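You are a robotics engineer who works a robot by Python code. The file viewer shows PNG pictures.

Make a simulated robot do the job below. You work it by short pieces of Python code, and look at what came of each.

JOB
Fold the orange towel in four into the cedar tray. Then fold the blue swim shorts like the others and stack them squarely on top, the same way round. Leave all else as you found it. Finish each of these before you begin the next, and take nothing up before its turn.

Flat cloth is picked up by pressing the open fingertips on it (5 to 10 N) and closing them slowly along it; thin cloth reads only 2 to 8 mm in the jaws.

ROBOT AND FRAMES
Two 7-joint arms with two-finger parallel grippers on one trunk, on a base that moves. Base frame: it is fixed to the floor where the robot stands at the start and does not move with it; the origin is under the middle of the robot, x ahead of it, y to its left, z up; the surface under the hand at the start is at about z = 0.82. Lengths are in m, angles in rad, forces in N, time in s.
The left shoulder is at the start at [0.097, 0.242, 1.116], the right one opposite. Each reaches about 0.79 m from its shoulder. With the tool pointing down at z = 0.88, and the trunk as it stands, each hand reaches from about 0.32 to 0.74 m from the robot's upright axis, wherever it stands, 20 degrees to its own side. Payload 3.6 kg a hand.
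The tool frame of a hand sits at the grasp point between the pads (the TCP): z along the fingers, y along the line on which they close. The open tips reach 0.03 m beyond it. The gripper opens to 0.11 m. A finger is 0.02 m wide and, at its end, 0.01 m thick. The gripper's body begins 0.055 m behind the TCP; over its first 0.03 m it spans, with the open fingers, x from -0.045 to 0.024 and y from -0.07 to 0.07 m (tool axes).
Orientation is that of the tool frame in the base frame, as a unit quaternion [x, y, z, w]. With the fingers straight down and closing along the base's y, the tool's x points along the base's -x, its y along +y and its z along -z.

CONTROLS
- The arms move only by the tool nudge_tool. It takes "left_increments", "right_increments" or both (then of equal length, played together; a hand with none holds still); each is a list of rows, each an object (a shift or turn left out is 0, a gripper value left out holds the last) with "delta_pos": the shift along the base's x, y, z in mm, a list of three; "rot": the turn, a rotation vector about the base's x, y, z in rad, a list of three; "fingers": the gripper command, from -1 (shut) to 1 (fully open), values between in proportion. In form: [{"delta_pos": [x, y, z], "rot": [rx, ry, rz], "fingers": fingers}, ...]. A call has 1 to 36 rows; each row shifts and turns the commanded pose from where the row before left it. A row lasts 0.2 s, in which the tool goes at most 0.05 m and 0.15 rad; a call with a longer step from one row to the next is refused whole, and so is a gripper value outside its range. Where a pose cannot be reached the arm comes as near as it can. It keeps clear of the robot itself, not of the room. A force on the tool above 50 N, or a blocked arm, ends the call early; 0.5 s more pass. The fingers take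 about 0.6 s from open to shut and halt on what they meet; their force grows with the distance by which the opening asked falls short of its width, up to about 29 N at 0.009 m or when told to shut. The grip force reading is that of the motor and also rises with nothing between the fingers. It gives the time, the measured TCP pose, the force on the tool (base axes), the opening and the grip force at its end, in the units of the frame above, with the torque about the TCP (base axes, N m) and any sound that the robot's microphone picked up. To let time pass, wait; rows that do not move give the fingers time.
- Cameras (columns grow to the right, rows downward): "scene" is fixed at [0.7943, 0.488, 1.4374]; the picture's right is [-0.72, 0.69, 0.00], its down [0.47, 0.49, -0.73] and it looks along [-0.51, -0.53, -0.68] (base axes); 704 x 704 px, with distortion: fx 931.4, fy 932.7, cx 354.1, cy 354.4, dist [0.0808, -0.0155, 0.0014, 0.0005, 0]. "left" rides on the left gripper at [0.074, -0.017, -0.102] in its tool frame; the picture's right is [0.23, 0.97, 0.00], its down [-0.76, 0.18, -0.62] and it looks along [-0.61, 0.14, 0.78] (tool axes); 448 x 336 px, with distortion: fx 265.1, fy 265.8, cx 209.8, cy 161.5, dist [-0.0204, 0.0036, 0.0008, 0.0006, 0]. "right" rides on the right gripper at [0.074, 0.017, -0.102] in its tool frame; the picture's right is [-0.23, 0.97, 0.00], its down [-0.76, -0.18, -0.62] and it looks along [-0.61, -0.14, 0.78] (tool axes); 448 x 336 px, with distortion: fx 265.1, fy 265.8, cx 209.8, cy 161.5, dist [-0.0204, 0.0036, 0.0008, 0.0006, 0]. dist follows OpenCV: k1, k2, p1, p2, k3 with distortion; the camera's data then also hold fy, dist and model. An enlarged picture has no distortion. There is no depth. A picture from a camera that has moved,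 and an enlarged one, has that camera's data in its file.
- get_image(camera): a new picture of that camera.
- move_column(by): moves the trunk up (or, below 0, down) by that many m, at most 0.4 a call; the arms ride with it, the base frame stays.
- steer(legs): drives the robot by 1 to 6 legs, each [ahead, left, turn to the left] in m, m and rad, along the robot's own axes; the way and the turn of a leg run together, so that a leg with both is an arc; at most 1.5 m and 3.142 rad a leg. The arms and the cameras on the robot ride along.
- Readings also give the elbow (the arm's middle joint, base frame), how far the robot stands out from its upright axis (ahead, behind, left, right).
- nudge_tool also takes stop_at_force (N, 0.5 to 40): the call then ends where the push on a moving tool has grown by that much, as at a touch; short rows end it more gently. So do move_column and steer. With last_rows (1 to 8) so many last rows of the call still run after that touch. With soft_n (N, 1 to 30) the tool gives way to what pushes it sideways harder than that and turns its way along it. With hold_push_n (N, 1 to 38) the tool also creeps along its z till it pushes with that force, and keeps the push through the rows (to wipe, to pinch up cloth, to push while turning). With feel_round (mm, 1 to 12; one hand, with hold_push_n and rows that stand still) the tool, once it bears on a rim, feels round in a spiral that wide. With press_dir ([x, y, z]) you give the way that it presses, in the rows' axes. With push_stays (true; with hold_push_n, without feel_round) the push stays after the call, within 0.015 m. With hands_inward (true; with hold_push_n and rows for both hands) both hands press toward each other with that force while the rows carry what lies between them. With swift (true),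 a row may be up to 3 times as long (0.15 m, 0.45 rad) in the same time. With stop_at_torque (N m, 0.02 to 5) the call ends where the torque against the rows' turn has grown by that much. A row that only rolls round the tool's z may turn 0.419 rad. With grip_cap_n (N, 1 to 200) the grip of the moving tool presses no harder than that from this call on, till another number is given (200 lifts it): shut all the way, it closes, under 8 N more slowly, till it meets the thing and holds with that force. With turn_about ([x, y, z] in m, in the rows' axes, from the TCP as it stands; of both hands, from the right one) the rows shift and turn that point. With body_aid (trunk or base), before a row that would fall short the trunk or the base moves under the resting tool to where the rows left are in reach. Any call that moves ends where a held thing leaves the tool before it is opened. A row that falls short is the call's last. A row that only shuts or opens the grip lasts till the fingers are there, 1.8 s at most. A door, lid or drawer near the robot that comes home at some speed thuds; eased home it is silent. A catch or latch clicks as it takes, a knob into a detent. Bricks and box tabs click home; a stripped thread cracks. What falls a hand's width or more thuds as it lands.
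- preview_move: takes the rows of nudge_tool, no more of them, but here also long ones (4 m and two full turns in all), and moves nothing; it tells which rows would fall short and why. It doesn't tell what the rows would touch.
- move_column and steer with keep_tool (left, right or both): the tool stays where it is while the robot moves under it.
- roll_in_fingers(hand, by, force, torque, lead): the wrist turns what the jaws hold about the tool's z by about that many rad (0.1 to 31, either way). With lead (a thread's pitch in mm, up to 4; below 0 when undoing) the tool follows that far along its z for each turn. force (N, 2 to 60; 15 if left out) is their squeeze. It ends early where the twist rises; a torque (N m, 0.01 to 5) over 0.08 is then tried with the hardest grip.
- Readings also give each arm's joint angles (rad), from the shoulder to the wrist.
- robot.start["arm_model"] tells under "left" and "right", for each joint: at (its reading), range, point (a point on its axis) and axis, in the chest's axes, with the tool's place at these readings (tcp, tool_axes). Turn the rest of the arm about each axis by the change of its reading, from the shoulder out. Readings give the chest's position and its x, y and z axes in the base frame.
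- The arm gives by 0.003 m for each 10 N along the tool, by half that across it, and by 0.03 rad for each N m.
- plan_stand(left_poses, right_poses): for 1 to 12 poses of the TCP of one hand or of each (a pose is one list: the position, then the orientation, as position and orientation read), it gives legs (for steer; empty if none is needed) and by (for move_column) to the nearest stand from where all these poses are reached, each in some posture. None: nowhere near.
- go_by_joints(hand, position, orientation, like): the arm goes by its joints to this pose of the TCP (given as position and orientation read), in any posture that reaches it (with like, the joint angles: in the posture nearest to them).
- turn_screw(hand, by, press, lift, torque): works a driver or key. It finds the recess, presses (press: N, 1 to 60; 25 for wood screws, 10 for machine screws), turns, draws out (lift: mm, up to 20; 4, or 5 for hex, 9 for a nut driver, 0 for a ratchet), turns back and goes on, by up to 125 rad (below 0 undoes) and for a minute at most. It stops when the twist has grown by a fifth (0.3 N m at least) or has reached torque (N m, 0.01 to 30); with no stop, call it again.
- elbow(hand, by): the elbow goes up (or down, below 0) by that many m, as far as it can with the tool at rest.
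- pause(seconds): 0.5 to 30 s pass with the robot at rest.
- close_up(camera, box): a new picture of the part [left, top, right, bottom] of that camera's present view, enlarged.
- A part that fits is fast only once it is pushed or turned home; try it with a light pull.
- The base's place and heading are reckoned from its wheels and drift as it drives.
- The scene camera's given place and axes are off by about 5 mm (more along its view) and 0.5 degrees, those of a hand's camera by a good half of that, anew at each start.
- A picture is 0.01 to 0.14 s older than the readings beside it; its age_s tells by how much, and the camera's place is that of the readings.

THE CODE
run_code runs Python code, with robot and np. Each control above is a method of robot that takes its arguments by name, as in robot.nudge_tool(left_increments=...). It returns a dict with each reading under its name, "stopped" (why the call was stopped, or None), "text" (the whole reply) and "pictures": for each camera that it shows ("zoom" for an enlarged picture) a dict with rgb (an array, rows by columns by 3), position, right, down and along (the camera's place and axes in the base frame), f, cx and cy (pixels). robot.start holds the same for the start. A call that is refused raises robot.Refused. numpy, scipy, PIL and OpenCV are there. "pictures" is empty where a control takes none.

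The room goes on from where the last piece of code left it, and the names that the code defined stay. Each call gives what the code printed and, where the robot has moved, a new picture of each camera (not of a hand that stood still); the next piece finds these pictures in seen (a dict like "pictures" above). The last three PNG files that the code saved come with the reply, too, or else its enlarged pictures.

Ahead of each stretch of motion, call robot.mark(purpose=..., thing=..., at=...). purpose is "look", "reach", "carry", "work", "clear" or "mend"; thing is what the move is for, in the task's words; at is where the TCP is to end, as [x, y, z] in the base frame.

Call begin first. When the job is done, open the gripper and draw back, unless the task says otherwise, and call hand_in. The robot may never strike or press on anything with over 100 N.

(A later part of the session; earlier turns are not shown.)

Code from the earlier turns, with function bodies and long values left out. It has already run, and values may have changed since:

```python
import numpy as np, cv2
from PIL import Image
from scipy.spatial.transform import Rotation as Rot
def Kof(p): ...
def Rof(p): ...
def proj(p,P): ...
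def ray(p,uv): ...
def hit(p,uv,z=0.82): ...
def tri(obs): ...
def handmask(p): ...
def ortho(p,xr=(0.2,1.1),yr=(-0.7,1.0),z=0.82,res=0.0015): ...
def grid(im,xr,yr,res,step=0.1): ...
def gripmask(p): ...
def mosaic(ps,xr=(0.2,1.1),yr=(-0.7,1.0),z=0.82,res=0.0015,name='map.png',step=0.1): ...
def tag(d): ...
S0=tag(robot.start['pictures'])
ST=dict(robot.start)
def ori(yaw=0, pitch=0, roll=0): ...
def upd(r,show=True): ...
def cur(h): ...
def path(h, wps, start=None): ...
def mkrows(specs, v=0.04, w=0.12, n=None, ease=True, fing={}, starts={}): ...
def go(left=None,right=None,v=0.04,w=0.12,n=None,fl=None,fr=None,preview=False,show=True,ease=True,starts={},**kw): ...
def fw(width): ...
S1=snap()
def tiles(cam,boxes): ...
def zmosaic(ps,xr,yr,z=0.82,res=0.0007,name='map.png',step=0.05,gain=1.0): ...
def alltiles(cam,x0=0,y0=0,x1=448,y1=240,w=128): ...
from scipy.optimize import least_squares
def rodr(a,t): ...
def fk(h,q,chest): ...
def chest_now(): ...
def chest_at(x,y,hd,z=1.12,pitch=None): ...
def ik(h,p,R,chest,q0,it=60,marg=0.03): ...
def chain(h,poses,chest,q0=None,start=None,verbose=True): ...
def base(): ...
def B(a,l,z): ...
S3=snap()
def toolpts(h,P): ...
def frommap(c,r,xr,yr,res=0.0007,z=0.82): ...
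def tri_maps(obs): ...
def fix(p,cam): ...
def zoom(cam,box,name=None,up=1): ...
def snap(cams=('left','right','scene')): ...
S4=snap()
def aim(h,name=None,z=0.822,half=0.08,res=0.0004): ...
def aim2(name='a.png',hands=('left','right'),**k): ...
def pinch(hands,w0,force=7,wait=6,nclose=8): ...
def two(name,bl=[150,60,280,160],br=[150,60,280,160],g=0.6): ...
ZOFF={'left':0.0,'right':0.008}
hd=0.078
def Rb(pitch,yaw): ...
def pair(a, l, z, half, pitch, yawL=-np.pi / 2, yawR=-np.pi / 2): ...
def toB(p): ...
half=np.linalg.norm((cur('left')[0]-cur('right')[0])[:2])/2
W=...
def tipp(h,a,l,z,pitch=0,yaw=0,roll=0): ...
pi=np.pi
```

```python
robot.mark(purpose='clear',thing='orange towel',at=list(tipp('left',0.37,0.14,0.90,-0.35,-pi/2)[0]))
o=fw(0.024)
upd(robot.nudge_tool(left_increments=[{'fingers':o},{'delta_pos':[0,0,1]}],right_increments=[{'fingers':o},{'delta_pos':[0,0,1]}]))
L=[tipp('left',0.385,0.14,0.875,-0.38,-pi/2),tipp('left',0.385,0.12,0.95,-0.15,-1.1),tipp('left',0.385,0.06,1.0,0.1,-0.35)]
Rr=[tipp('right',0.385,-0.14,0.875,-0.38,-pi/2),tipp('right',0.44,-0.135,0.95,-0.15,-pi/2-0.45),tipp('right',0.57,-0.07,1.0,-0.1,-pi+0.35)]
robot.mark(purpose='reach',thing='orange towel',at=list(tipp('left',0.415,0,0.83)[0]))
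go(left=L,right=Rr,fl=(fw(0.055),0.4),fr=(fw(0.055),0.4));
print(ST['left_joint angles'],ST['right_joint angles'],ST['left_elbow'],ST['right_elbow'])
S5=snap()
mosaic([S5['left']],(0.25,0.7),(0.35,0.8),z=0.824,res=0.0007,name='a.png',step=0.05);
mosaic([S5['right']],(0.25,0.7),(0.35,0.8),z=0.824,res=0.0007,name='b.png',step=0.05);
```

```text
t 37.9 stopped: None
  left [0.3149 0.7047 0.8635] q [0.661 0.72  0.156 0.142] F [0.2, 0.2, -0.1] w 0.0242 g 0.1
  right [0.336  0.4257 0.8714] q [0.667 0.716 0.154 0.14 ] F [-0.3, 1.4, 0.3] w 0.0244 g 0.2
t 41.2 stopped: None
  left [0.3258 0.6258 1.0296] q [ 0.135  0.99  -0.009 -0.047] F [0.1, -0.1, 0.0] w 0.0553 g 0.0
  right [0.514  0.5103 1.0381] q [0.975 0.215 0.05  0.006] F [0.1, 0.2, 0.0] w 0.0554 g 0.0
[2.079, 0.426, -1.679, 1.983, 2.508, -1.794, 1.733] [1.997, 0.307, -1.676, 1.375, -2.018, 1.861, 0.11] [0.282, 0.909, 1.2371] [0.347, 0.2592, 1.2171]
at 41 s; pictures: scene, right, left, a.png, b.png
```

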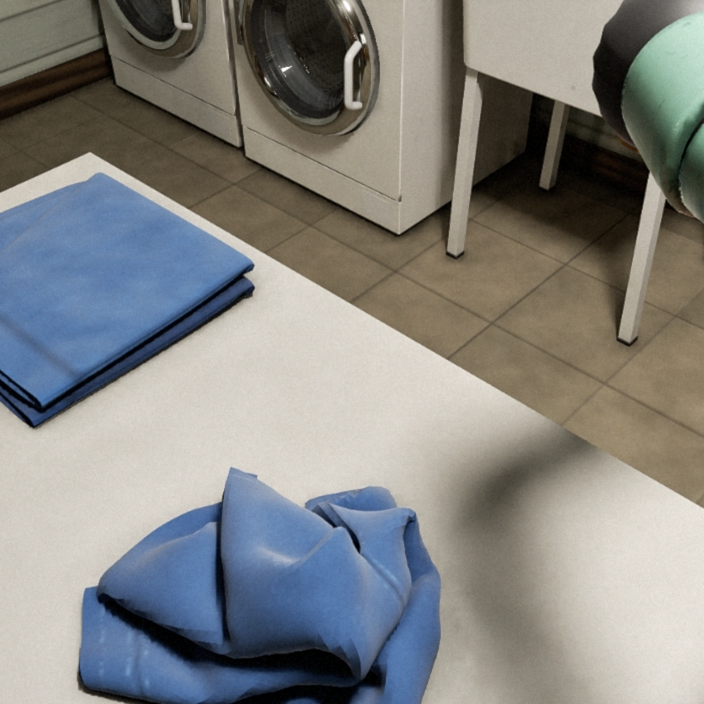

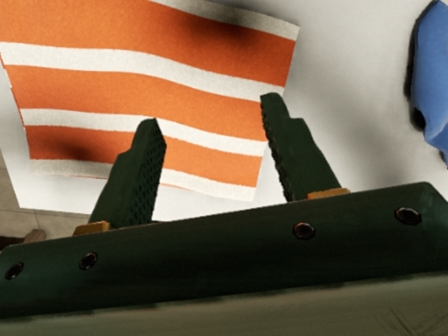

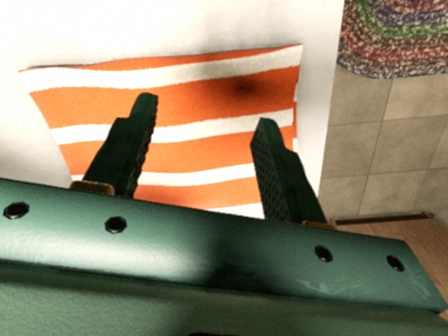

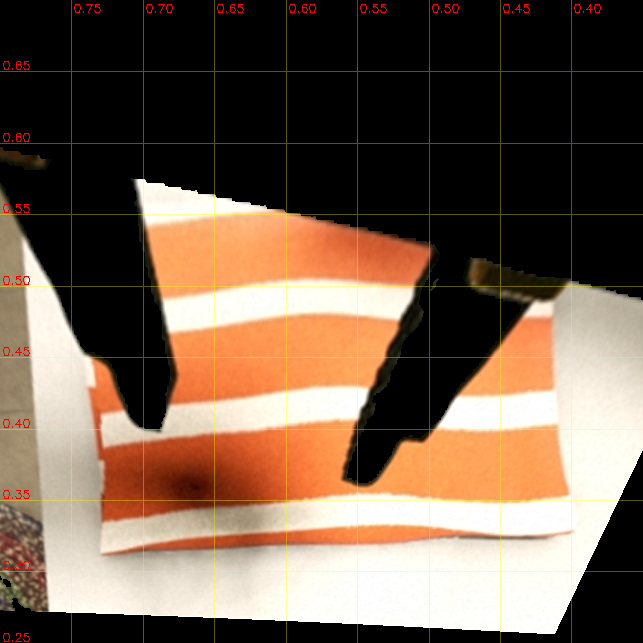

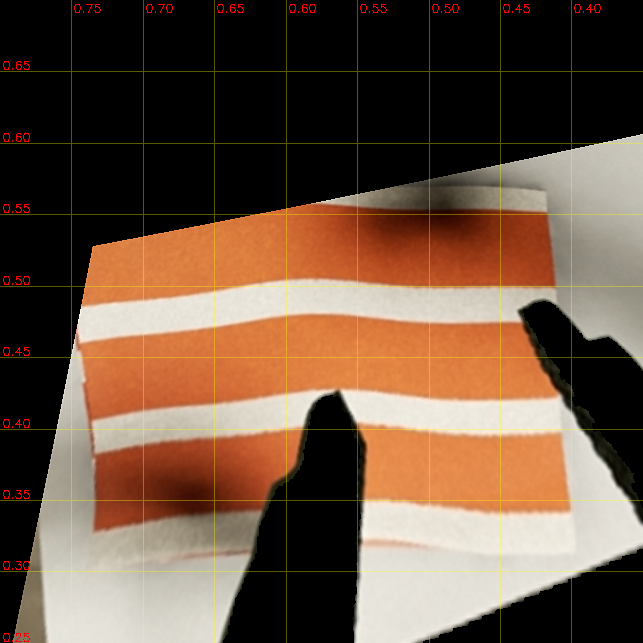

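```python
TL5=alltiles('left',0,30,340,230);TR5=alltiles('right',0,0,330,215)
zmosaic(TL5,(0.28,0.62),(0.37,0.79),z=0.824,res=0.0005,name='a.png',step=0.02);
zmosaic(TR5,(0.28,0.62),(0.37,0.79),z=0.824,res=0.0005,name='b.png',step=0.02);
a=zoom('right',[200,0,320,90])['rgb'];b=zoom('left',[240,30,340,170])['rgb'];print(a.shape,b.shape)
n=min(len(a),len(b));Image.fromarray(np.hstack([a[:n],b[:n]])).save('c.png')
```

```text
(333, 448, 3) (333, 448, 3)
at 41 s; pictures: a.png, b.png, c.png
```

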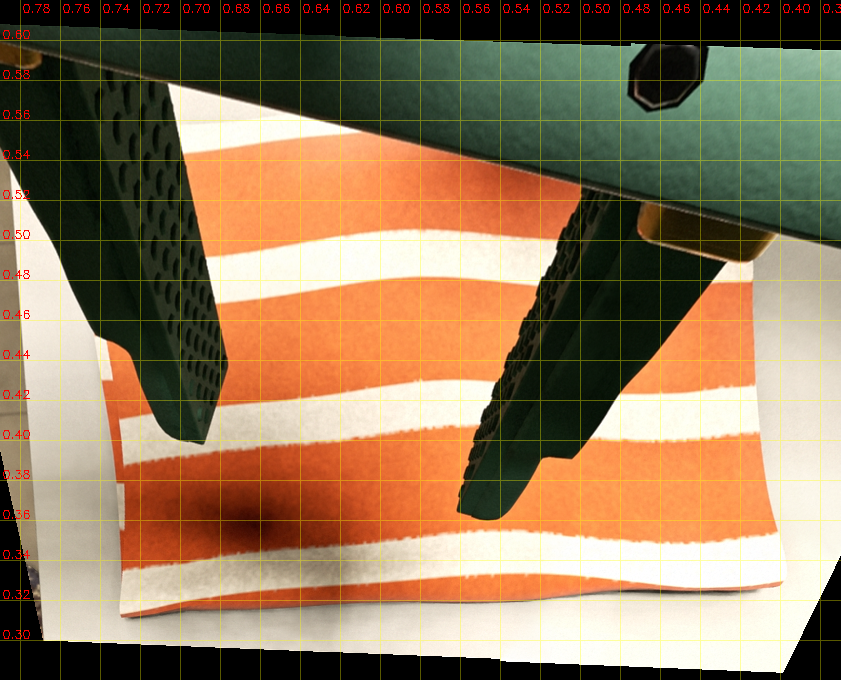

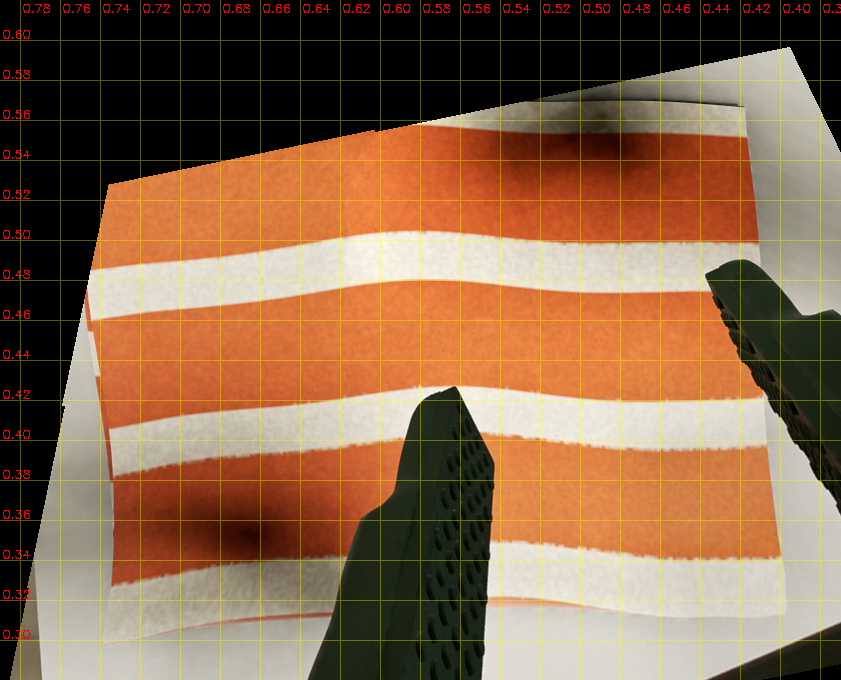

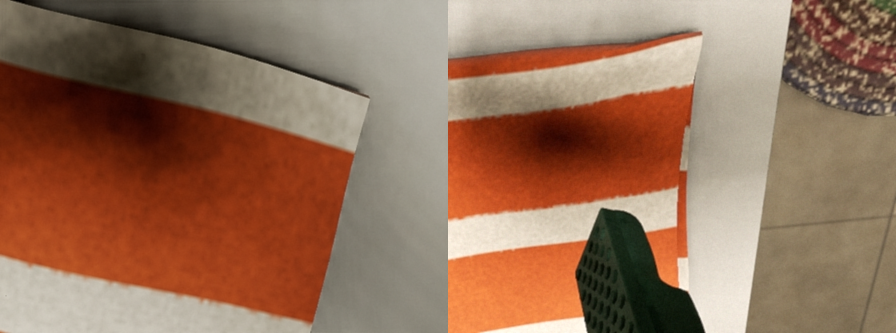

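```python
L=[([0.345,0.575,0.93],ori(hd-0.03)),([0.35,0.567,0.872],ori(hd))]
Rr=[([0.535,0.574,0.938],ori(hd-pi+0.03)),([0.535,0.582,0.878],ori(hd-pi))]
robot.mark(purpose='reach',thing='orange towel',at=[0.35,0.567,0.853])
r=go(left=L,right=Rr,preview=True)
if 'every row is in reach' in r['text']:
    go(left=L,right=Rr,v=0.035); aim2(z=0.825,half=0.09,res=0.00045)
    print(ST['left_joint angles'],ST['right_joint angles'],ST['left_elbow'],ST['right_elbow'])
```

```text
7 rows; every row is in reach
t 43.0 stopped: None
  left [0.35   0.5669 0.8724] q [-0.037  0.999 -0.001  0.001] F [0.2, -0.2, -0.1] w 0.0553 g 0.1
  right [0.5348 0.5823 0.8779] q [ 0.999  0.037 -0.001  0.004] F [0.0, 0.0, 0.1] w 0.0554 g 0.1
[1.792, 0.194, -1.88, 1.827, 1.967, -1.508, 2.073] [1.667, -0.031, -1.714, 0.862, -2.065, 1.696, 0.382] [0.3168, 0.8409, 1.1489] [0.35, 0.365, 1.115]
at 43 s; pictures: scene, right, left, a.png
```

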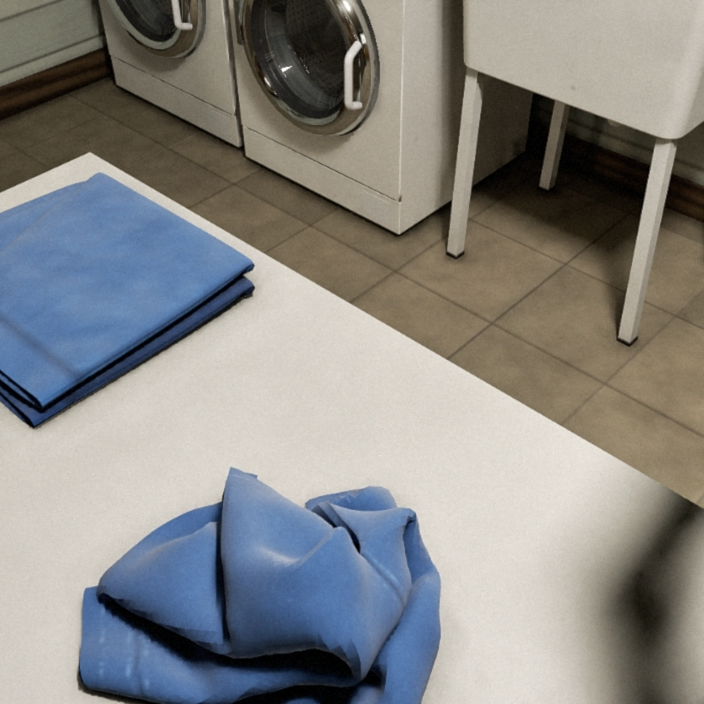

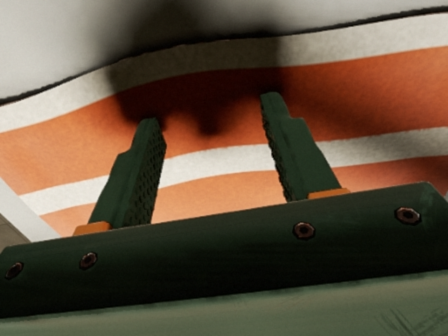

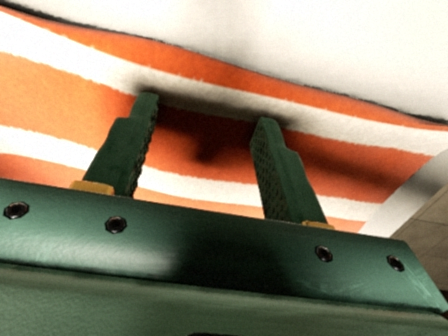

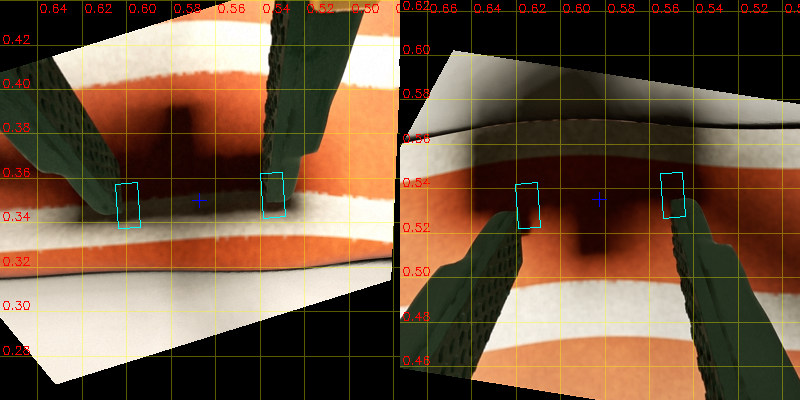

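```python
def pinch(hands,w0,force=8,wait=5,wl=0.016,step=0.007,**kw):
    ws=np.linspace(w0,wl,max(2,int(round((w0-wl)/step))+1))[1:]
    rows=[{} for _ in range(wait)]+[{'fingers':float(fw(w))} for w in ws]+[{'fingers':-1.0}]*2
    r=upd(robot.nudge_tool(**{h+'_increments':rows for h in hands},hold_push_n=force,**kw)); return r
go(left=[([0.35,0.567,0.862],None)],right=[([0.535,0.582,0.868],None)],n=1);
pinch(('left','right'),0.055);
two('a.png',[130,30,300,160],[130,30,300,160])
```

```text
t 43.7 stopped: None
  left [0.3499 0.5667 0.8618] q [-0.036  0.999 -0.001  0.001] F [0.0, -0.4, 0.0] w 0.0553 g 0.1
  right [0.5354 0.5811 0.8681] q [0.999 0.037 0.    0.004] F [0.3, -0.1, 0.1] w 0.0554 g 0.1
t 47.0 stopped: None
  left [0.3495 0.5668 0.8565] q [-0.036  0.999 -0.001  0.004] F [1.5, -0.5, 8.4] w 0.0086 g 29.3
  right [0.5348 0.5822 0.8623] q [0.999 0.038 0.    0.001] F [-1.4, 0.3, 7.7] w 0.0087 g 22.7
at 47 s; pictures: scene, right, left, a.png
```

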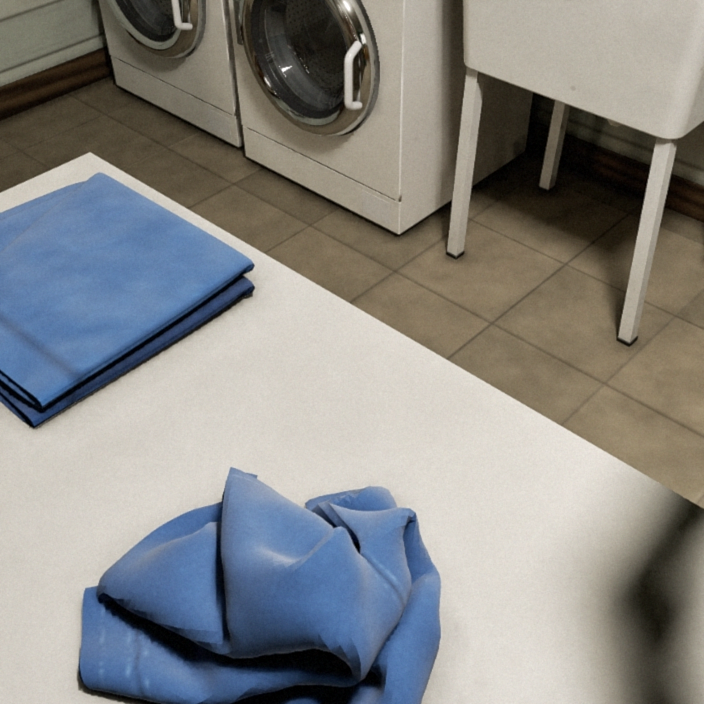

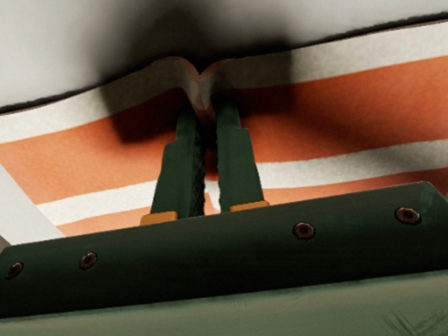

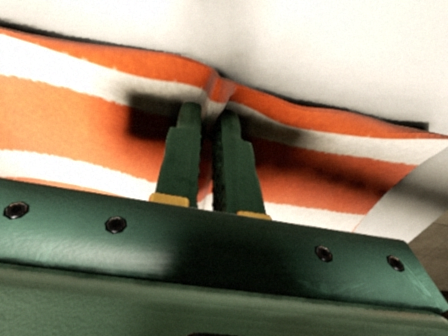

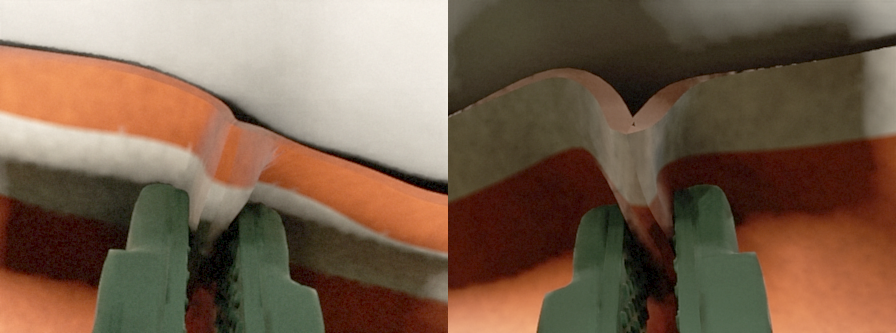

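```python
pl,pr=cur('left')[0],cur('right')[0]
half=np.linalg.norm((pl-pr)[:2])/2; c0=toB((pl+pr)/2); print(half,c0)
ZOFF={'left':0.0,'right':0.006}
def pr2(a,l,z,th,pitch=0):
    # th=0: left near, right far ; th=-pi/2: side by side
    d=np.array([np.cos(th),np.sin(th)])*half
    return (tipp('left',a-d[0],l-d[1],z,pitch,th),tipp('right',a+d[0],l+d[1],z,pitch,th-pi))
W=[pr2(c0[0],c0[1],0.89,0),pr2(c0[0],0,0.99,0),pr2(0.505,0,1.06,-0.3),pr2(0.52,0,1.09,-0.7),pr2(0.54,0,1.10,-1.15,-0.08),pr2(0.56,0,1.10,-pi/2,-0.2)]
r=go(left=[w[0] for w in W],right=[w[1] for w in W],preview=True,v=0.025,w=0.11)
if 'every row is in reach' in r['text']:
    robot.mark(purpose='work',thing='orange towel',at=list(W[-1][0][0]))
    go(left=[w[0] for w in W],right=[w[1] for w in W],v=0.025,w=0.11)
    two('a.png',[100,0,340,200],[100,0,340,200],0.8)
    print(ST['left_joint angles'],ST['right_joint angles'],ST['left_elbow'],ST['right_elbow'])
```

```text
0.09296941701441398 [ 4.99858120e-01 -1.49866261e-04]
23 rows; every row is in reach
t 52.1 stopped: None
  left [0.49   0.6715 1.126 ] q [0.672 0.733 0.075 0.066] F [0.4, -1.4, -0.5] w 0.0075 g 26.6
  right [0.5042 0.4861 1.1319] q [ 0.731 -0.675  0.068 -0.071] F [0.0, 1.7, -0.4] w 0.0078 g 20.2
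[1.888, 0.34, -1.222, 1.454, 2.393, -2.426, 0.456] [2.073, 0.379, -1.484, 1.44, -2.21, 2.129, 1.906] [0.3011, 0.8858, 1.197] [0.335, 0.2368, 1.2431]
at 53 s; pictures: scene, right, left, a.png
```

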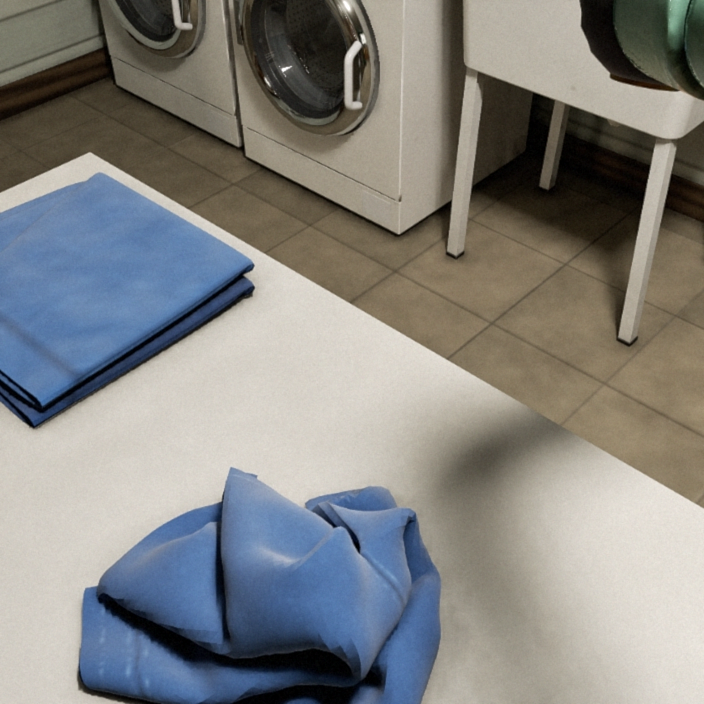

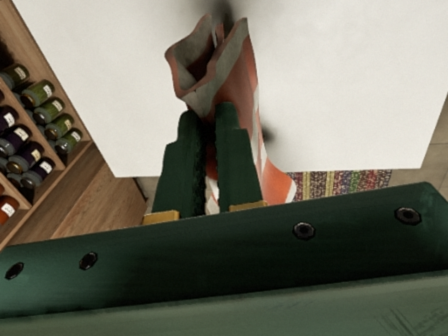

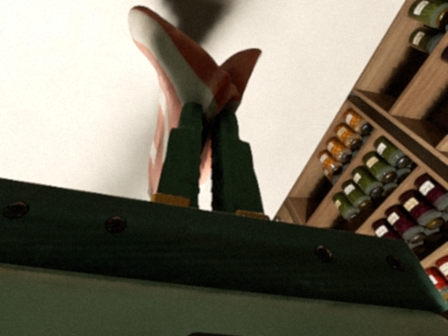

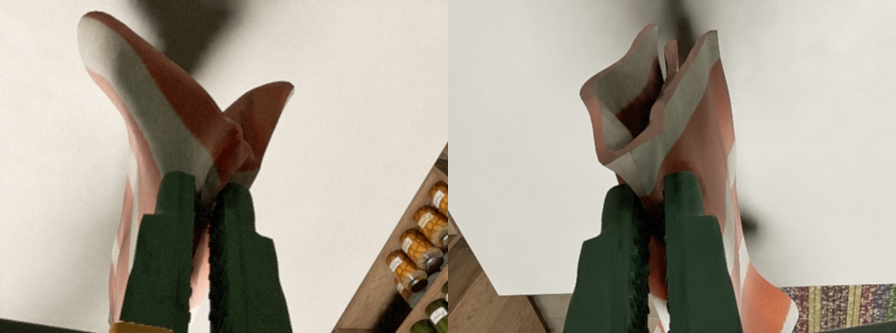

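```python
S6=snap()
def sph(p,uv,c,r):
    v=ray(p,uv)[0]; o=p['position']-c; b=o@v; d=b*b-(o@o-r*r)
    return p['position']+v*(-b+np.sqrt(max(d,0)))
tl=toolpts('left',[0.035,0,0.025]); tr=toolpts('right',[0.035,0,0.025])
for uv in([138,10],[260,50]):
    P=sph(S6['left'],uv,tl,0.145); print('L',np.round(toB(P)-toB(tl),3),round(P[2]-tl[2],3))
for uv in([210,14],[222,22],[246,17]):
    P=sph(S6['right'],uv,tr,0.145); print('R',np.round(toB(P)-toB(tr),3),round(P[2]-tr[2],3))
for cam,uv in(('right',[295,182]),):
    print(tri([(S6['left'],[138,10]),(S6['right'],uv)]),tl)
# tray from the two earlier right-hand views
def mp(c,r): return frommap(c,r,(0.4,1.0),(-0.6,-0.05),z=0.85)
o=S1['right']['position']
def onz(P,z): return o+(P-o)*(z-o[2])/(P[2]-o[2])
print('near-left foot',onz(mp(168,515),0.82),'near-right foot',onz(mp(620,485),0.82))
for z in(0.86,0.87,0.88):
    print(z,[np.round(onz(mp(*c),z),3) for c in((176,487),(153,117),(646,81),(670,450))])
for z in(0.826,0.832): print('floor',z,[np.round(onz(mp(*c),z),3) for c in((172,173),(596,142))])
print(tri([(S0['right'],[194,161]),(S1['right'],[199,96.5])]))
```

```text
L [-0.04  -0.012] -0.139
L [ 0.074 -0.02 ] -0.123
R [0.02  0.005] -0.143
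R [0.011 0.014] -0.144
R [-0.011  0.014] -0.144
(array([0.44959219, 0.68810073, 0.94415195]), [0.0036684429164634234, 0.0036684429164633137]) [0.49189698 0.70689854 1.10164132]
near-left foot [ 0.65272713 -0.17236362  0.82      ] near-right foot [ 0.67480627 -0.50502261  0.82      ]
0.86 [array([ 0.654, -0.172,  0.86 ]), array([ 0.909, -0.156,  0.86 ]), array([ 0.934, -0.495,  0.86 ]), array([ 0.68 , -0.511,  0.86 ])]
0.87 [array([ 0.65, -0.17,  0.87]), array([ 0.9  , -0.154,  0.87 ]), array([ 0.924, -0.488,  0.87 ]), array([ 0.675, -0.504,  0.87 ])]
0.88 [array([ 0.645, -0.168,  0.88 ]), array([ 0.891, -0.153,  0.88 ]), array([ 0.914, -0.48 ,  0.88 ]), array([ 0.669, -0.496,  0.88 ])]
floor 0.826 [array([ 0.899, -0.174,  0.826]), array([ 0.922, -0.483,  0.826])]
floor 0.832 [array([ 0.894, -0.173,  0.832]), array([ 0.917, -0.479,  0.832])]
(array([ 0.64884333, -0.16842508,  0.83342642]), [0.00018257404174534838, 0.00018257404174524291])
at 53 s; pictures: none, as the robot has not moved
```

```python
def big(p,box,s=4,g=0.5):
    im=p['rgb'][box[1]:box[3],box[0]:box[2]]; im=cv2.resize(im,None,fx=s,fy=s,interpolation=cv2.INTER_CUBIC)
    return np.clip((im/255.)**g*255,0,255).astype(np.uint8)
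Image.fromarray(np.vstack([big(S4['left'],[0,0,448,140],3),big(S3['left'],[0,0,448,140],3)])).save('a.png')
# chest nameplate in the chest frame
c0_=(np.array(robot.start['chest position']),np.array(robot.start['chest axes']).T)
c1_=(np.array([0.0133,0.0001,1.3696]),np.array([[0.9994,0,-0.0344],[0,1,0],[0.0344,0,0.9994]]).T)
f=lambda x: np.r_[proj(S0['scene'],c0_[0]+c0_[1]@x)[0]-[489,276],proj(S1['scene'],c1_[0]+c1_[1]@x)[0]-[512,22]]
s=least_squares(f,[0.1,0,-0.25]); print(s.x,s.fun,c0_[0]+c0_[1]@s.x)
Image.fromarray(np.hstack([big(S0['scene'],[380,0,704,480],2,0.6),big(S1['scene'],[380,0,704,480],2,0.6)])).save('b.png')
```

```text
[ 0.13638054  0.00802183 -0.2755701 ] [-8.47326708 -1.97034907  6.79014482  2.20976725] [0.15182064 0.00819427 0.8214099 ]
at 53 s; pictures: a.png, b.png
```

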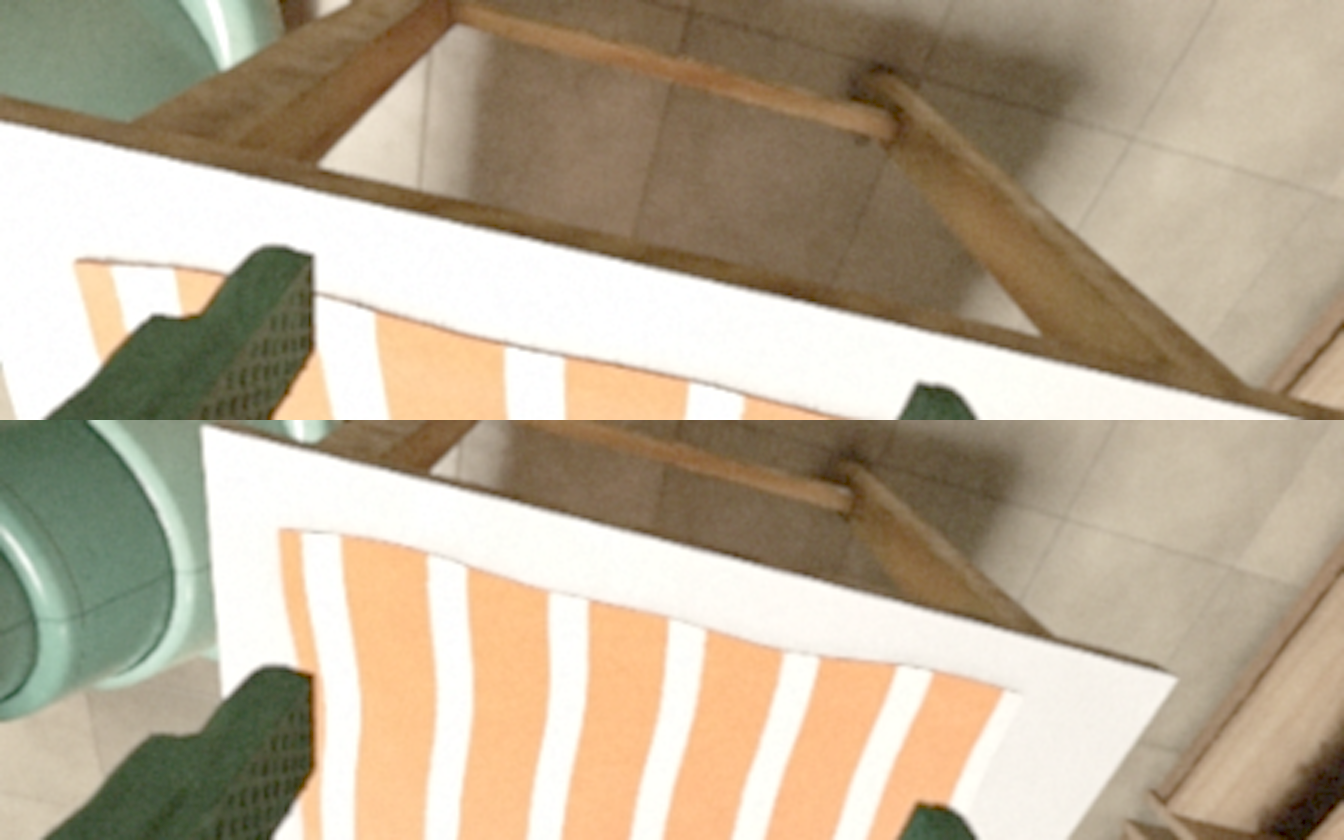

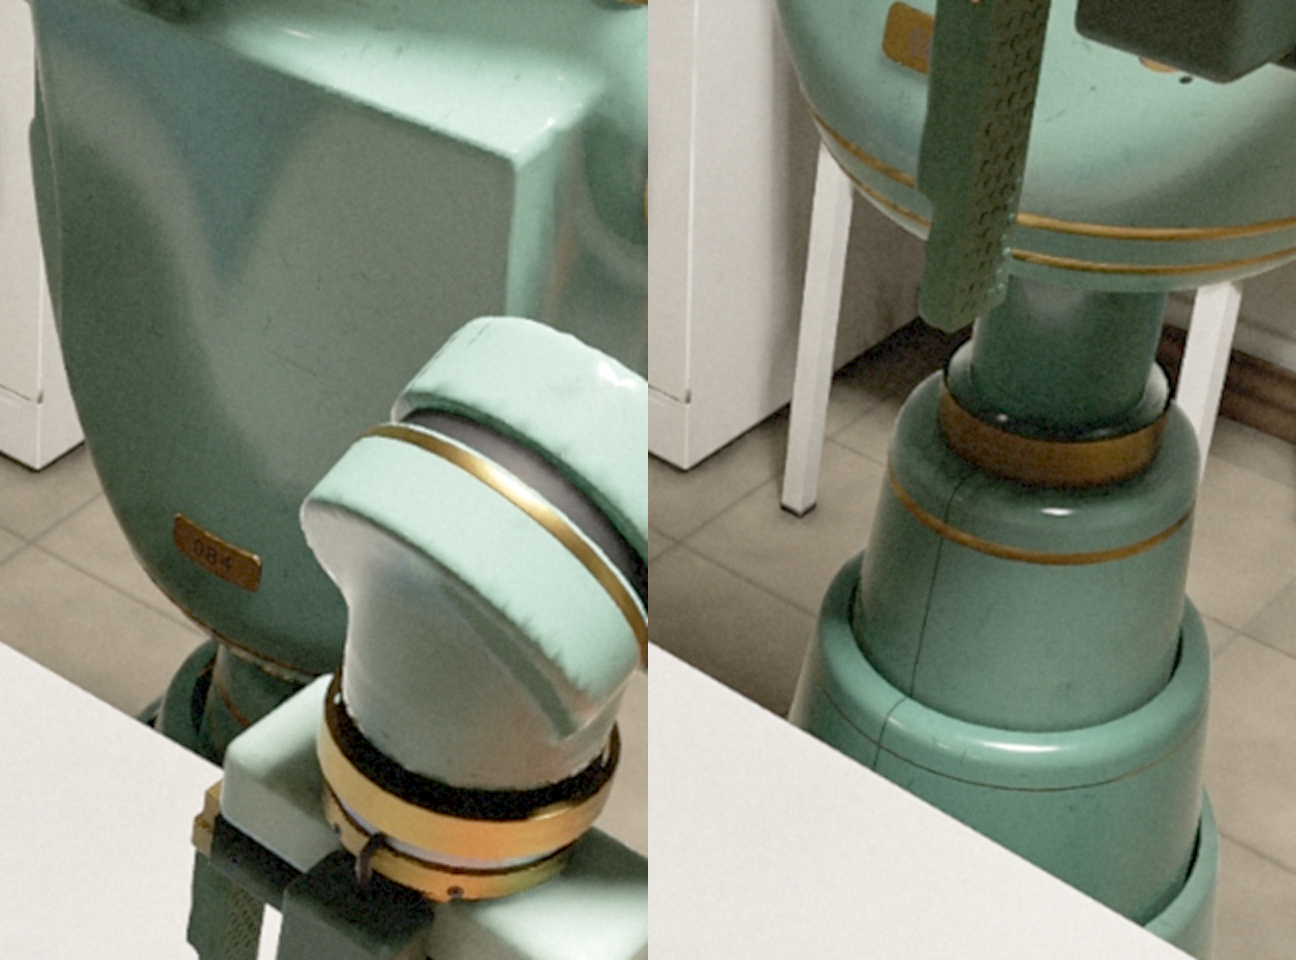

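```python
TH=0.079
def toT(P): 
    P=np.atleast_2d(P); d=P[:,:2]-np.array([0.3188,-0.4927]); return np.round(np.c_[d[:,0]*np.cos(TH)+d[:,1]*np.sin(TH),-d[:,0]*np.sin(TH)+d[:,1]*np.cos(TH)],3)
def T2B(u,v,z=0.82): return np.array([0.3188+u*np.cos(TH)-v*np.sin(TH),-0.4927+u*np.sin(TH)+v*np.cos(TH),z])
print('far foot',toT(hit(S4['left'],[[888/3,68/3],[866/3,76/3]],0)))
X,e=tri([(S4['left'],[898/3,124/3]),(S3['left'],[853/3,(494-420)/3])]);print(X,e,toT(X))
for z in(0.15,0.2):
    print(z,toT(hit(S4['left'],[[898/3,124/3],[455/3,10/3]],z)))
print('corners',toT([frommap(121,899,(0.2,0.85),(0.35,0.85)),frommap(58,22,(0.2,0.85),(0.35,0.85))]))
print('robot',toT(np.r_[base()[:2],0]),'tray',toT([[0.791,-0.331,0],[0.652,-0.171,0],[0.677,-0.507,0],[0.905,-0.155,0]]))
# near-left leg's outer-front edge where it passes the table edge in the picture
for z in(0.5,0.6,0.7): print(z,toT(hit(S4['left'],[[135/3,120/3],[235/3,145/3],[320/3,162/3]],z)))
```

```text
far foot [[0.582 1.249]
 [0.558 1.234]]
[0.73385174 0.78591734 0.29803677] [0.0008932066273332579, 0.0008932066273333124] [[0.515 1.242]]
0.15 [[0.568 1.216]
 [0.068 1.214]]
0.2 [[0.55  1.224]
 [0.076 1.223]]
corners [[1.000e-03 1.262e+00]
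 [6.170e-01 1.257e+00]]
robot [[-0.293  1.055]] tray [[ 0.483  0.124]
 [ 0.358  0.294]
 [ 0.356 -0.043]
 [ 0.611  0.29 ]]
0.5 [[-0.094  1.154]
 [-0.024  1.152]
 [ 0.037  1.153]]
0.6 [[-0.042  1.191]
 [ 0.016  1.189]
 [ 0.067  1.191]]
0.7 [[0.01  1.228]
 [0.057 1.227]
 [0.098 1.228]]
at 53 s; pictures: none, as the robot has not moved
```

```python
robot.mark(purpose='carry',thing='orange towel',at=list(T2B(0.41,0.217,0.875)))
W=[pr2(0.64,0,1.125,-pi/2,-0.55)]
go(left=[w[0] for w in W],right=[w[1] for w in W],v=0.025,w=0.09)
S7=snap(('left','right'))
two('a.png',[100,0,340,200],[100,0,340,200],0.8)
r=upd(robot.steer(legs=[[0.022,-0.93,0.0]])); print(r['robot x, y, heading'],toT(np.r_[base()[:2],0]))
S8=snap()
mosaic([S8['right'],S8['left']],(0.25,1.0),(-0.6,0.0),z=0.865,res=0.001,name='b.png',step=0.05);
```

```text
t 54.5 stopped: None
  left [0.5583 0.6779 1.1504] q [0.656 0.705 0.2   0.181] F [0.3, -1.6, -0.2] w 0.0073 g 25.1
  right [0.5734 0.4925 1.1568] q [ 0.708 -0.653  0.182 -0.198] F [-0.9, 2.8, 0.1] w 0.0077 g 19.4
t 61.7 stopped: None
  left [ 0.6468 -0.2408  1.1502] q [0.657 0.705 0.198 0.182] F [0.5, -1.4, -0.7] w 0.0073 g 25.5
  right [ 0.6617 -0.4271  1.1562] q [ 0.706 -0.654  0.183 -0.199] F [-0.5, 3.0, -0.2] w 0.0077 g 20.0
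[0.0273, -0.3767, 0.07] [[-0.281  0.139]]
at 63 s; pictures: scene, right, left, a.png, b.png
```

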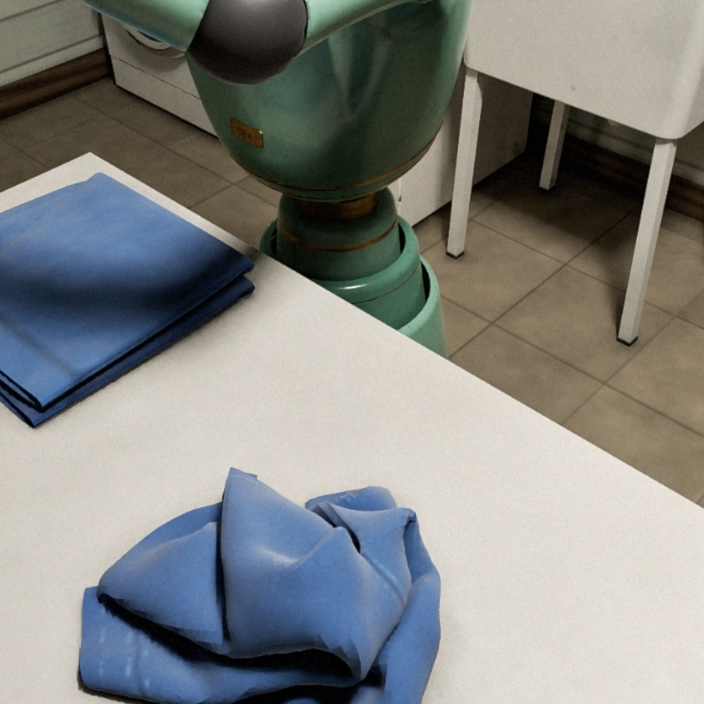

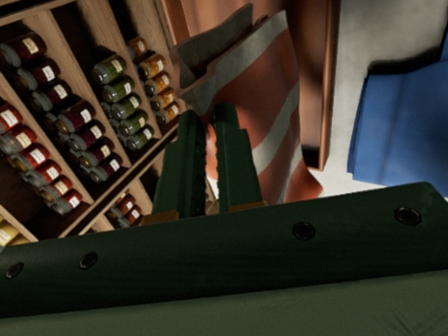

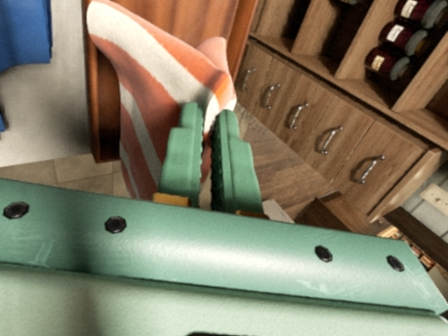

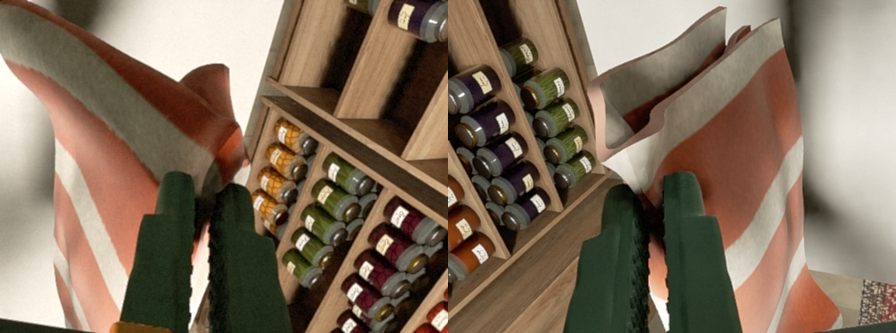

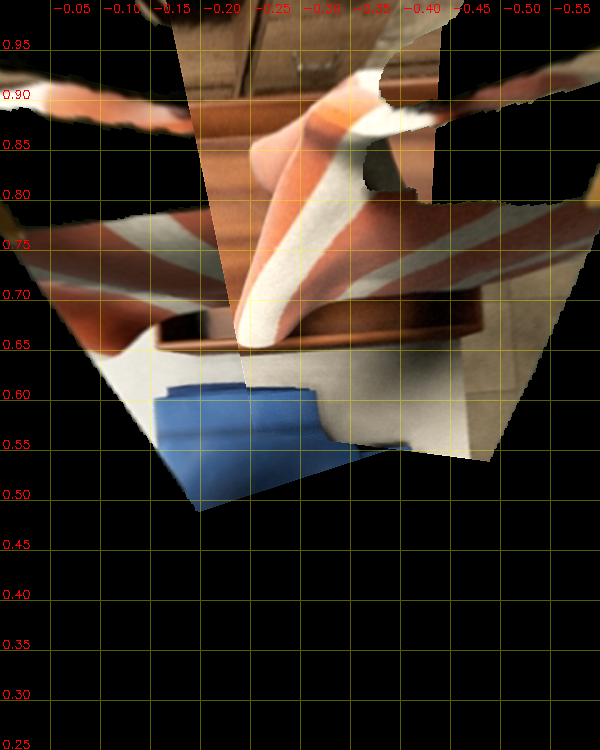

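```python
zl=zoom('left',[60,0,280,180]);zr=zoom('right',[150,0,390,200])
Image.fromarray(np.clip((np.hstack([zl['rgb'],zr['rgb']])/255.)**0.7*255,0,255).astype(np.uint8)).resize((1792,666),Image.LANCZOS).save('a.png')
print(tri([(S8['left'],[94,3]),(S8['right'],[323,191])]),toolpts('left',[0,0,0.03]))
print(hit(S8['left'],[[95,162]],0.865),hit(S8['right'],[[324,170]],0.865))
hd=base()[2]
print(toB([0.787,-0.312]))
```

```text
(array([ 0.63261934, -0.22031116,  0.97086458]), [0.0014472577124977064, 0.0014472577124977942]) [ 0.66228824 -0.23960024  1.12453534]
[[ 0.66905055 -0.48046059  0.865     ]] [[ 0.64807347 -0.1593058   0.865     ]]
[0.7623648  0.01140597]
at 63 s; pictures: a.png
```

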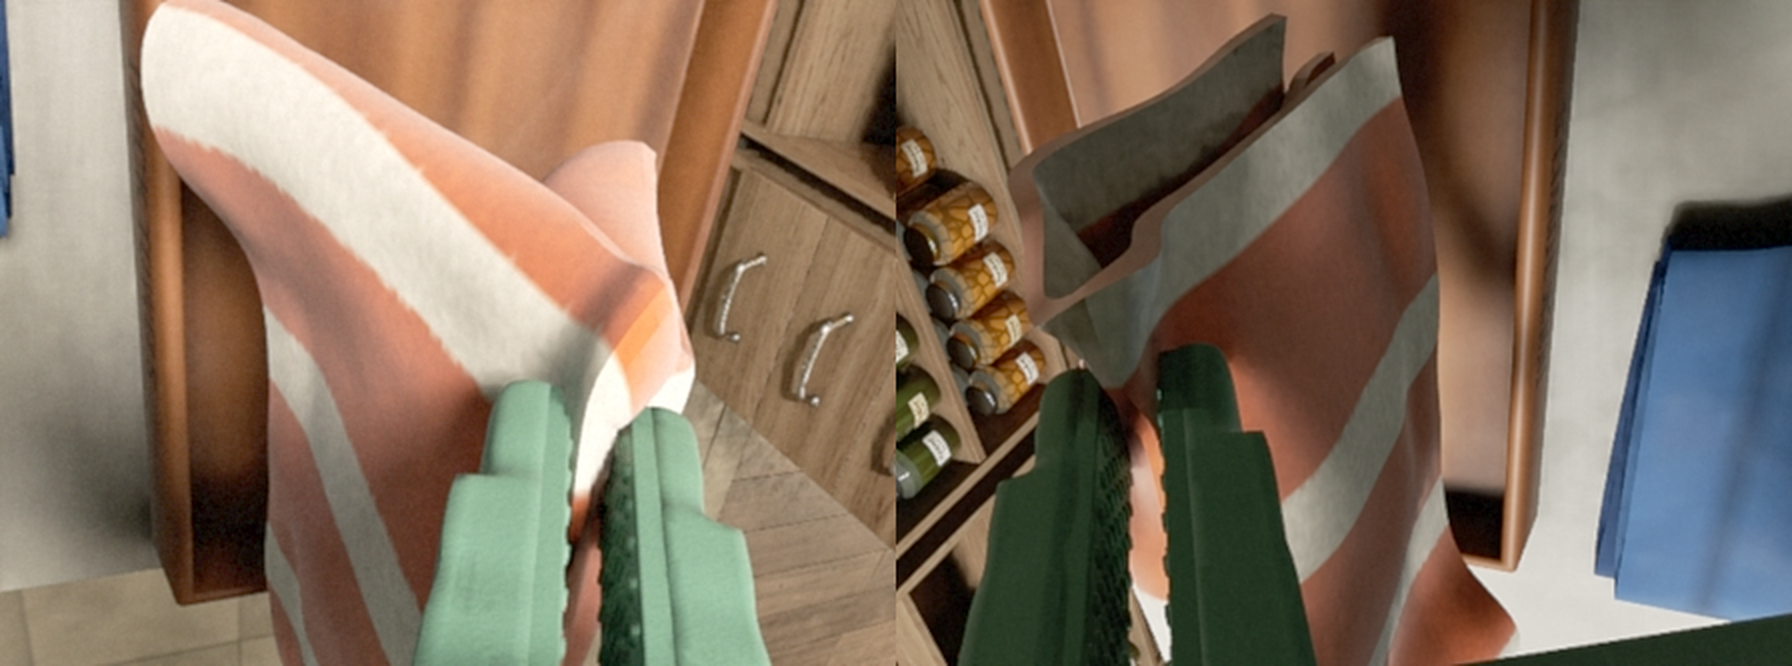

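```python
for a,p in((0.86,-0.9),(0.87,-1.0),(0.88,-1.1),(0.89,-1.15)):
    W=[pr2(0.78,0.011,1.08,-pi/2,-0.8),pr2(a,0.011,1.015,-pi/2,p),pr2(a-0.01,0.011,0.985,-pi/2,p),pr2(0.80,0.011,0.975,-pi/2,-0.9),pr2(0.73,0.011,0.92,-pi/2,-0.65),pr2(0.685,0.011,0.855,-pi/2,-0.42)]
    print(a,p);go(left=[w[0] for w in W],right=[w[1] for w in W],preview=True,v=0.02)
```

```text
0.86 -0.9
26 rows; left hand would fall short: row 12, 13 (row 12: the arm is stretched; short by 0.016 m and 0.017 rad; another posture of the arm reaches the last pose; with body_aid the robot looks for a place from which the rows are in reach)
right hand would fall short: row 11, 12, 13 (row 11: the arm is stretched; short by 0.007 m and 0.0 rad; another posture of the arm reaches the last pose; with body_aid the robot looks for a place from which the rows are in reach)
0.87 -1.0
27 rows; left hand would fall short: row 12, 13 (row 12: the arm is stretched; short by 0.006 m and 0.0 rad; another posture of the arm reaches the last pose; with body_aid the robot looks for a place from which the rows are in reach)
right hand would fall short: row 12, 13 (row 12: the arm is stretched; short by 0.02 m and 0.035 rad; another posture of the arm reaches the last pose; with body_aid the robot looks for a place from which the rows are in reach)
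0.88 -1.1
28 rows; left hand would fall short: row 13 (row 13: the arm is stretched; short by 0.017 m and 0.035 rad; another posture of the arm reaches the last pose; with body_aid the robot looks for a place from which the rows are in reach)
right hand would fall short: row 12, 13 (row 12: the arm is stretched; short by 0.011 m and 0.017 rad; another posture of the arm reaches the last pose; with body_aid the robot looks for a place from which the rows are in reach)
0.89 -1.15
29 rows; left hand would fall short: row 13, 14 (row 13: the arm is stretched; short by 0.019 m and 0.052 rad; another posture of the arm reaches the last pose; with body_aid the robot looks for a place from which the rows are in reach)
right hand would fall short: row 12, 13, 14 (row 12: the arm is stretched; short by 0.011 m and 0.035 rad; another posture of the arm reaches the last pose; with body_aid the robot looks for a place from which the rows are in reach)
at 63 s; pictures: scene
```

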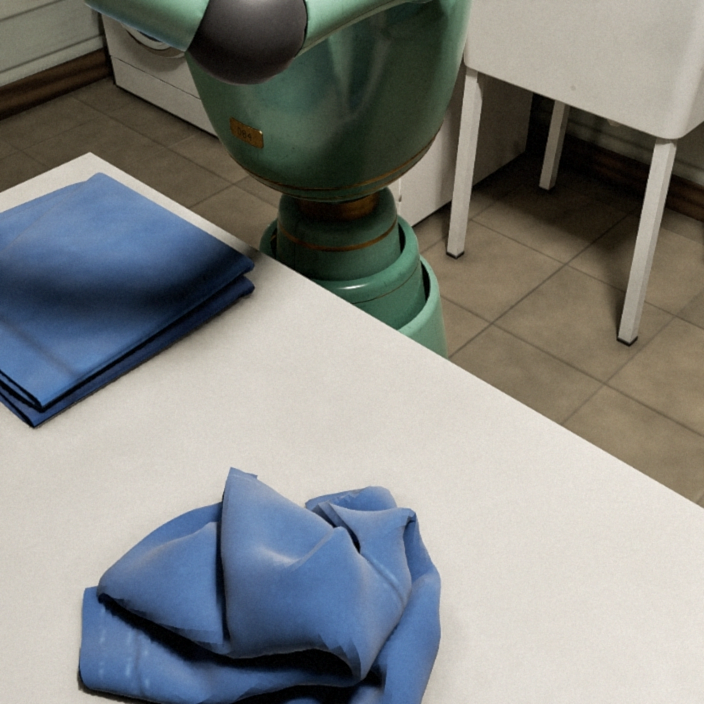

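```python
r=upd(robot.move_column(by=-0.075)); print(r['chest position'],r['chest axes'],r['left_elbow'],r['right_elbow'])
for a,p in((0.86,-1.0),(0.87,-1.0),(0.88,-1.05)):
    W=[pr2(0.78,0.011,1.045,-pi/2,-0.82),pr2(a,0.011,1.015,-pi/2,p),pr2(a-0.01,0.011,0.985,-pi/2,p),pr2(0.80,0.011,0.975,-pi/2,-0.9),pr2(0.73,0.011,0.92,-pi/2,-0.65),pr2(0.685,0.011,0.855,-pi/2,-0.42)]
    print(a,p);go(left=[w[0] for w in W],right=[w[1] for w in W],preview=True,v=0.02)
```

```text
t 64.7 stopped: None
  left [ 0.6455 -0.2416  1.0764] q [0.657 0.705 0.199 0.18 ] F [0.2, -0.5, -0.5] w 0.0073 g 25.5
  right [ 0.6607 -0.4268  1.0829] q [ 0.706 -0.655  0.182 -0.199] F [-0.9, 2.0, 0.2] w 0.0077 g 20.0
[0.1254, -0.3717, 1.0755] [[0.9618, 0.0687, -0.2651], [-0.0712, 0.9975, 0.0001], [0.2644, 0.0188, 0.9642]] [0.409, -0.014, 1.1441] [0.4499, -0.6889, 1.1651]
0.86 -1.0
25 rows; every row is in reach
0.87 -1.0
26 rows; every row is in reach
0.88 -1.05
26 rows; every row is in reach
at 66 s; pictures: scene, right, left
```

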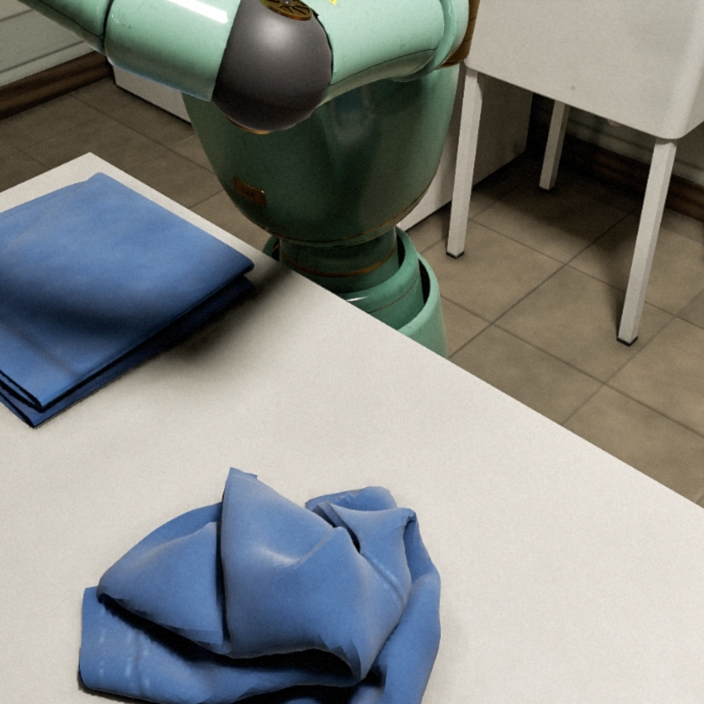

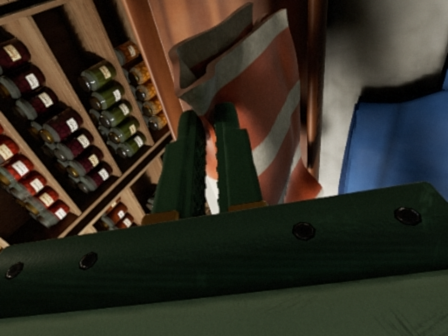

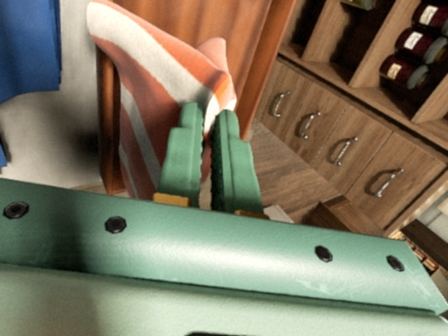

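```python
W=[pr2(0.78,0.011,1.048,-pi/2,-0.82),pr2(0.865,0.011,1.03,-pi/2,-1.0),pr2(0.868,0.011,0.995,-pi/2,-1.02)]
go(left=[w[0] for w in W],right=[w[1] for w in W],v=0.02,w=0.07)
print(ST['left_joint angles'],ST['right_joint angles'],ST['left_elbow'],ST['right_elbow'])
S9=snap(('left','right'))
zl=zoom('left',[0,0,280,210]);zr=zoom('right',[150,0,430,210])
Image.fromarray(np.clip((np.hstack([zl['rgb'],zr['rgb']])/255.)**0.7*255,0,255).astype(np.uint8)).resize((1344,500),Image.LANCZOS).save('a.png')
```

```text
t 70.1 stopped: None
  left [ 0.8615 -0.2132  1.0095] q [0.596 0.637 0.355 0.335] F [0.2, -1.0, -0.5] w 0.0069 g 24.4
  right [ 0.8739 -0.3993  1.0145] q [ 0.639 -0.594  0.334 -0.356] F [-1.1, 3.3, 0.2] w 0.0075 g 19.7
[1.815, 0.106, -1.306, 0.735, 0.988, -1.065, -0.496] [1.916, 0.033, -1.566, 0.648, -2.515, 0.995, 2.18] [0.439, -0.1019, 1.0702] [0.4708, -0.57, 1.0939]
at 71 s; pictures: scene, right, left, a.png
```

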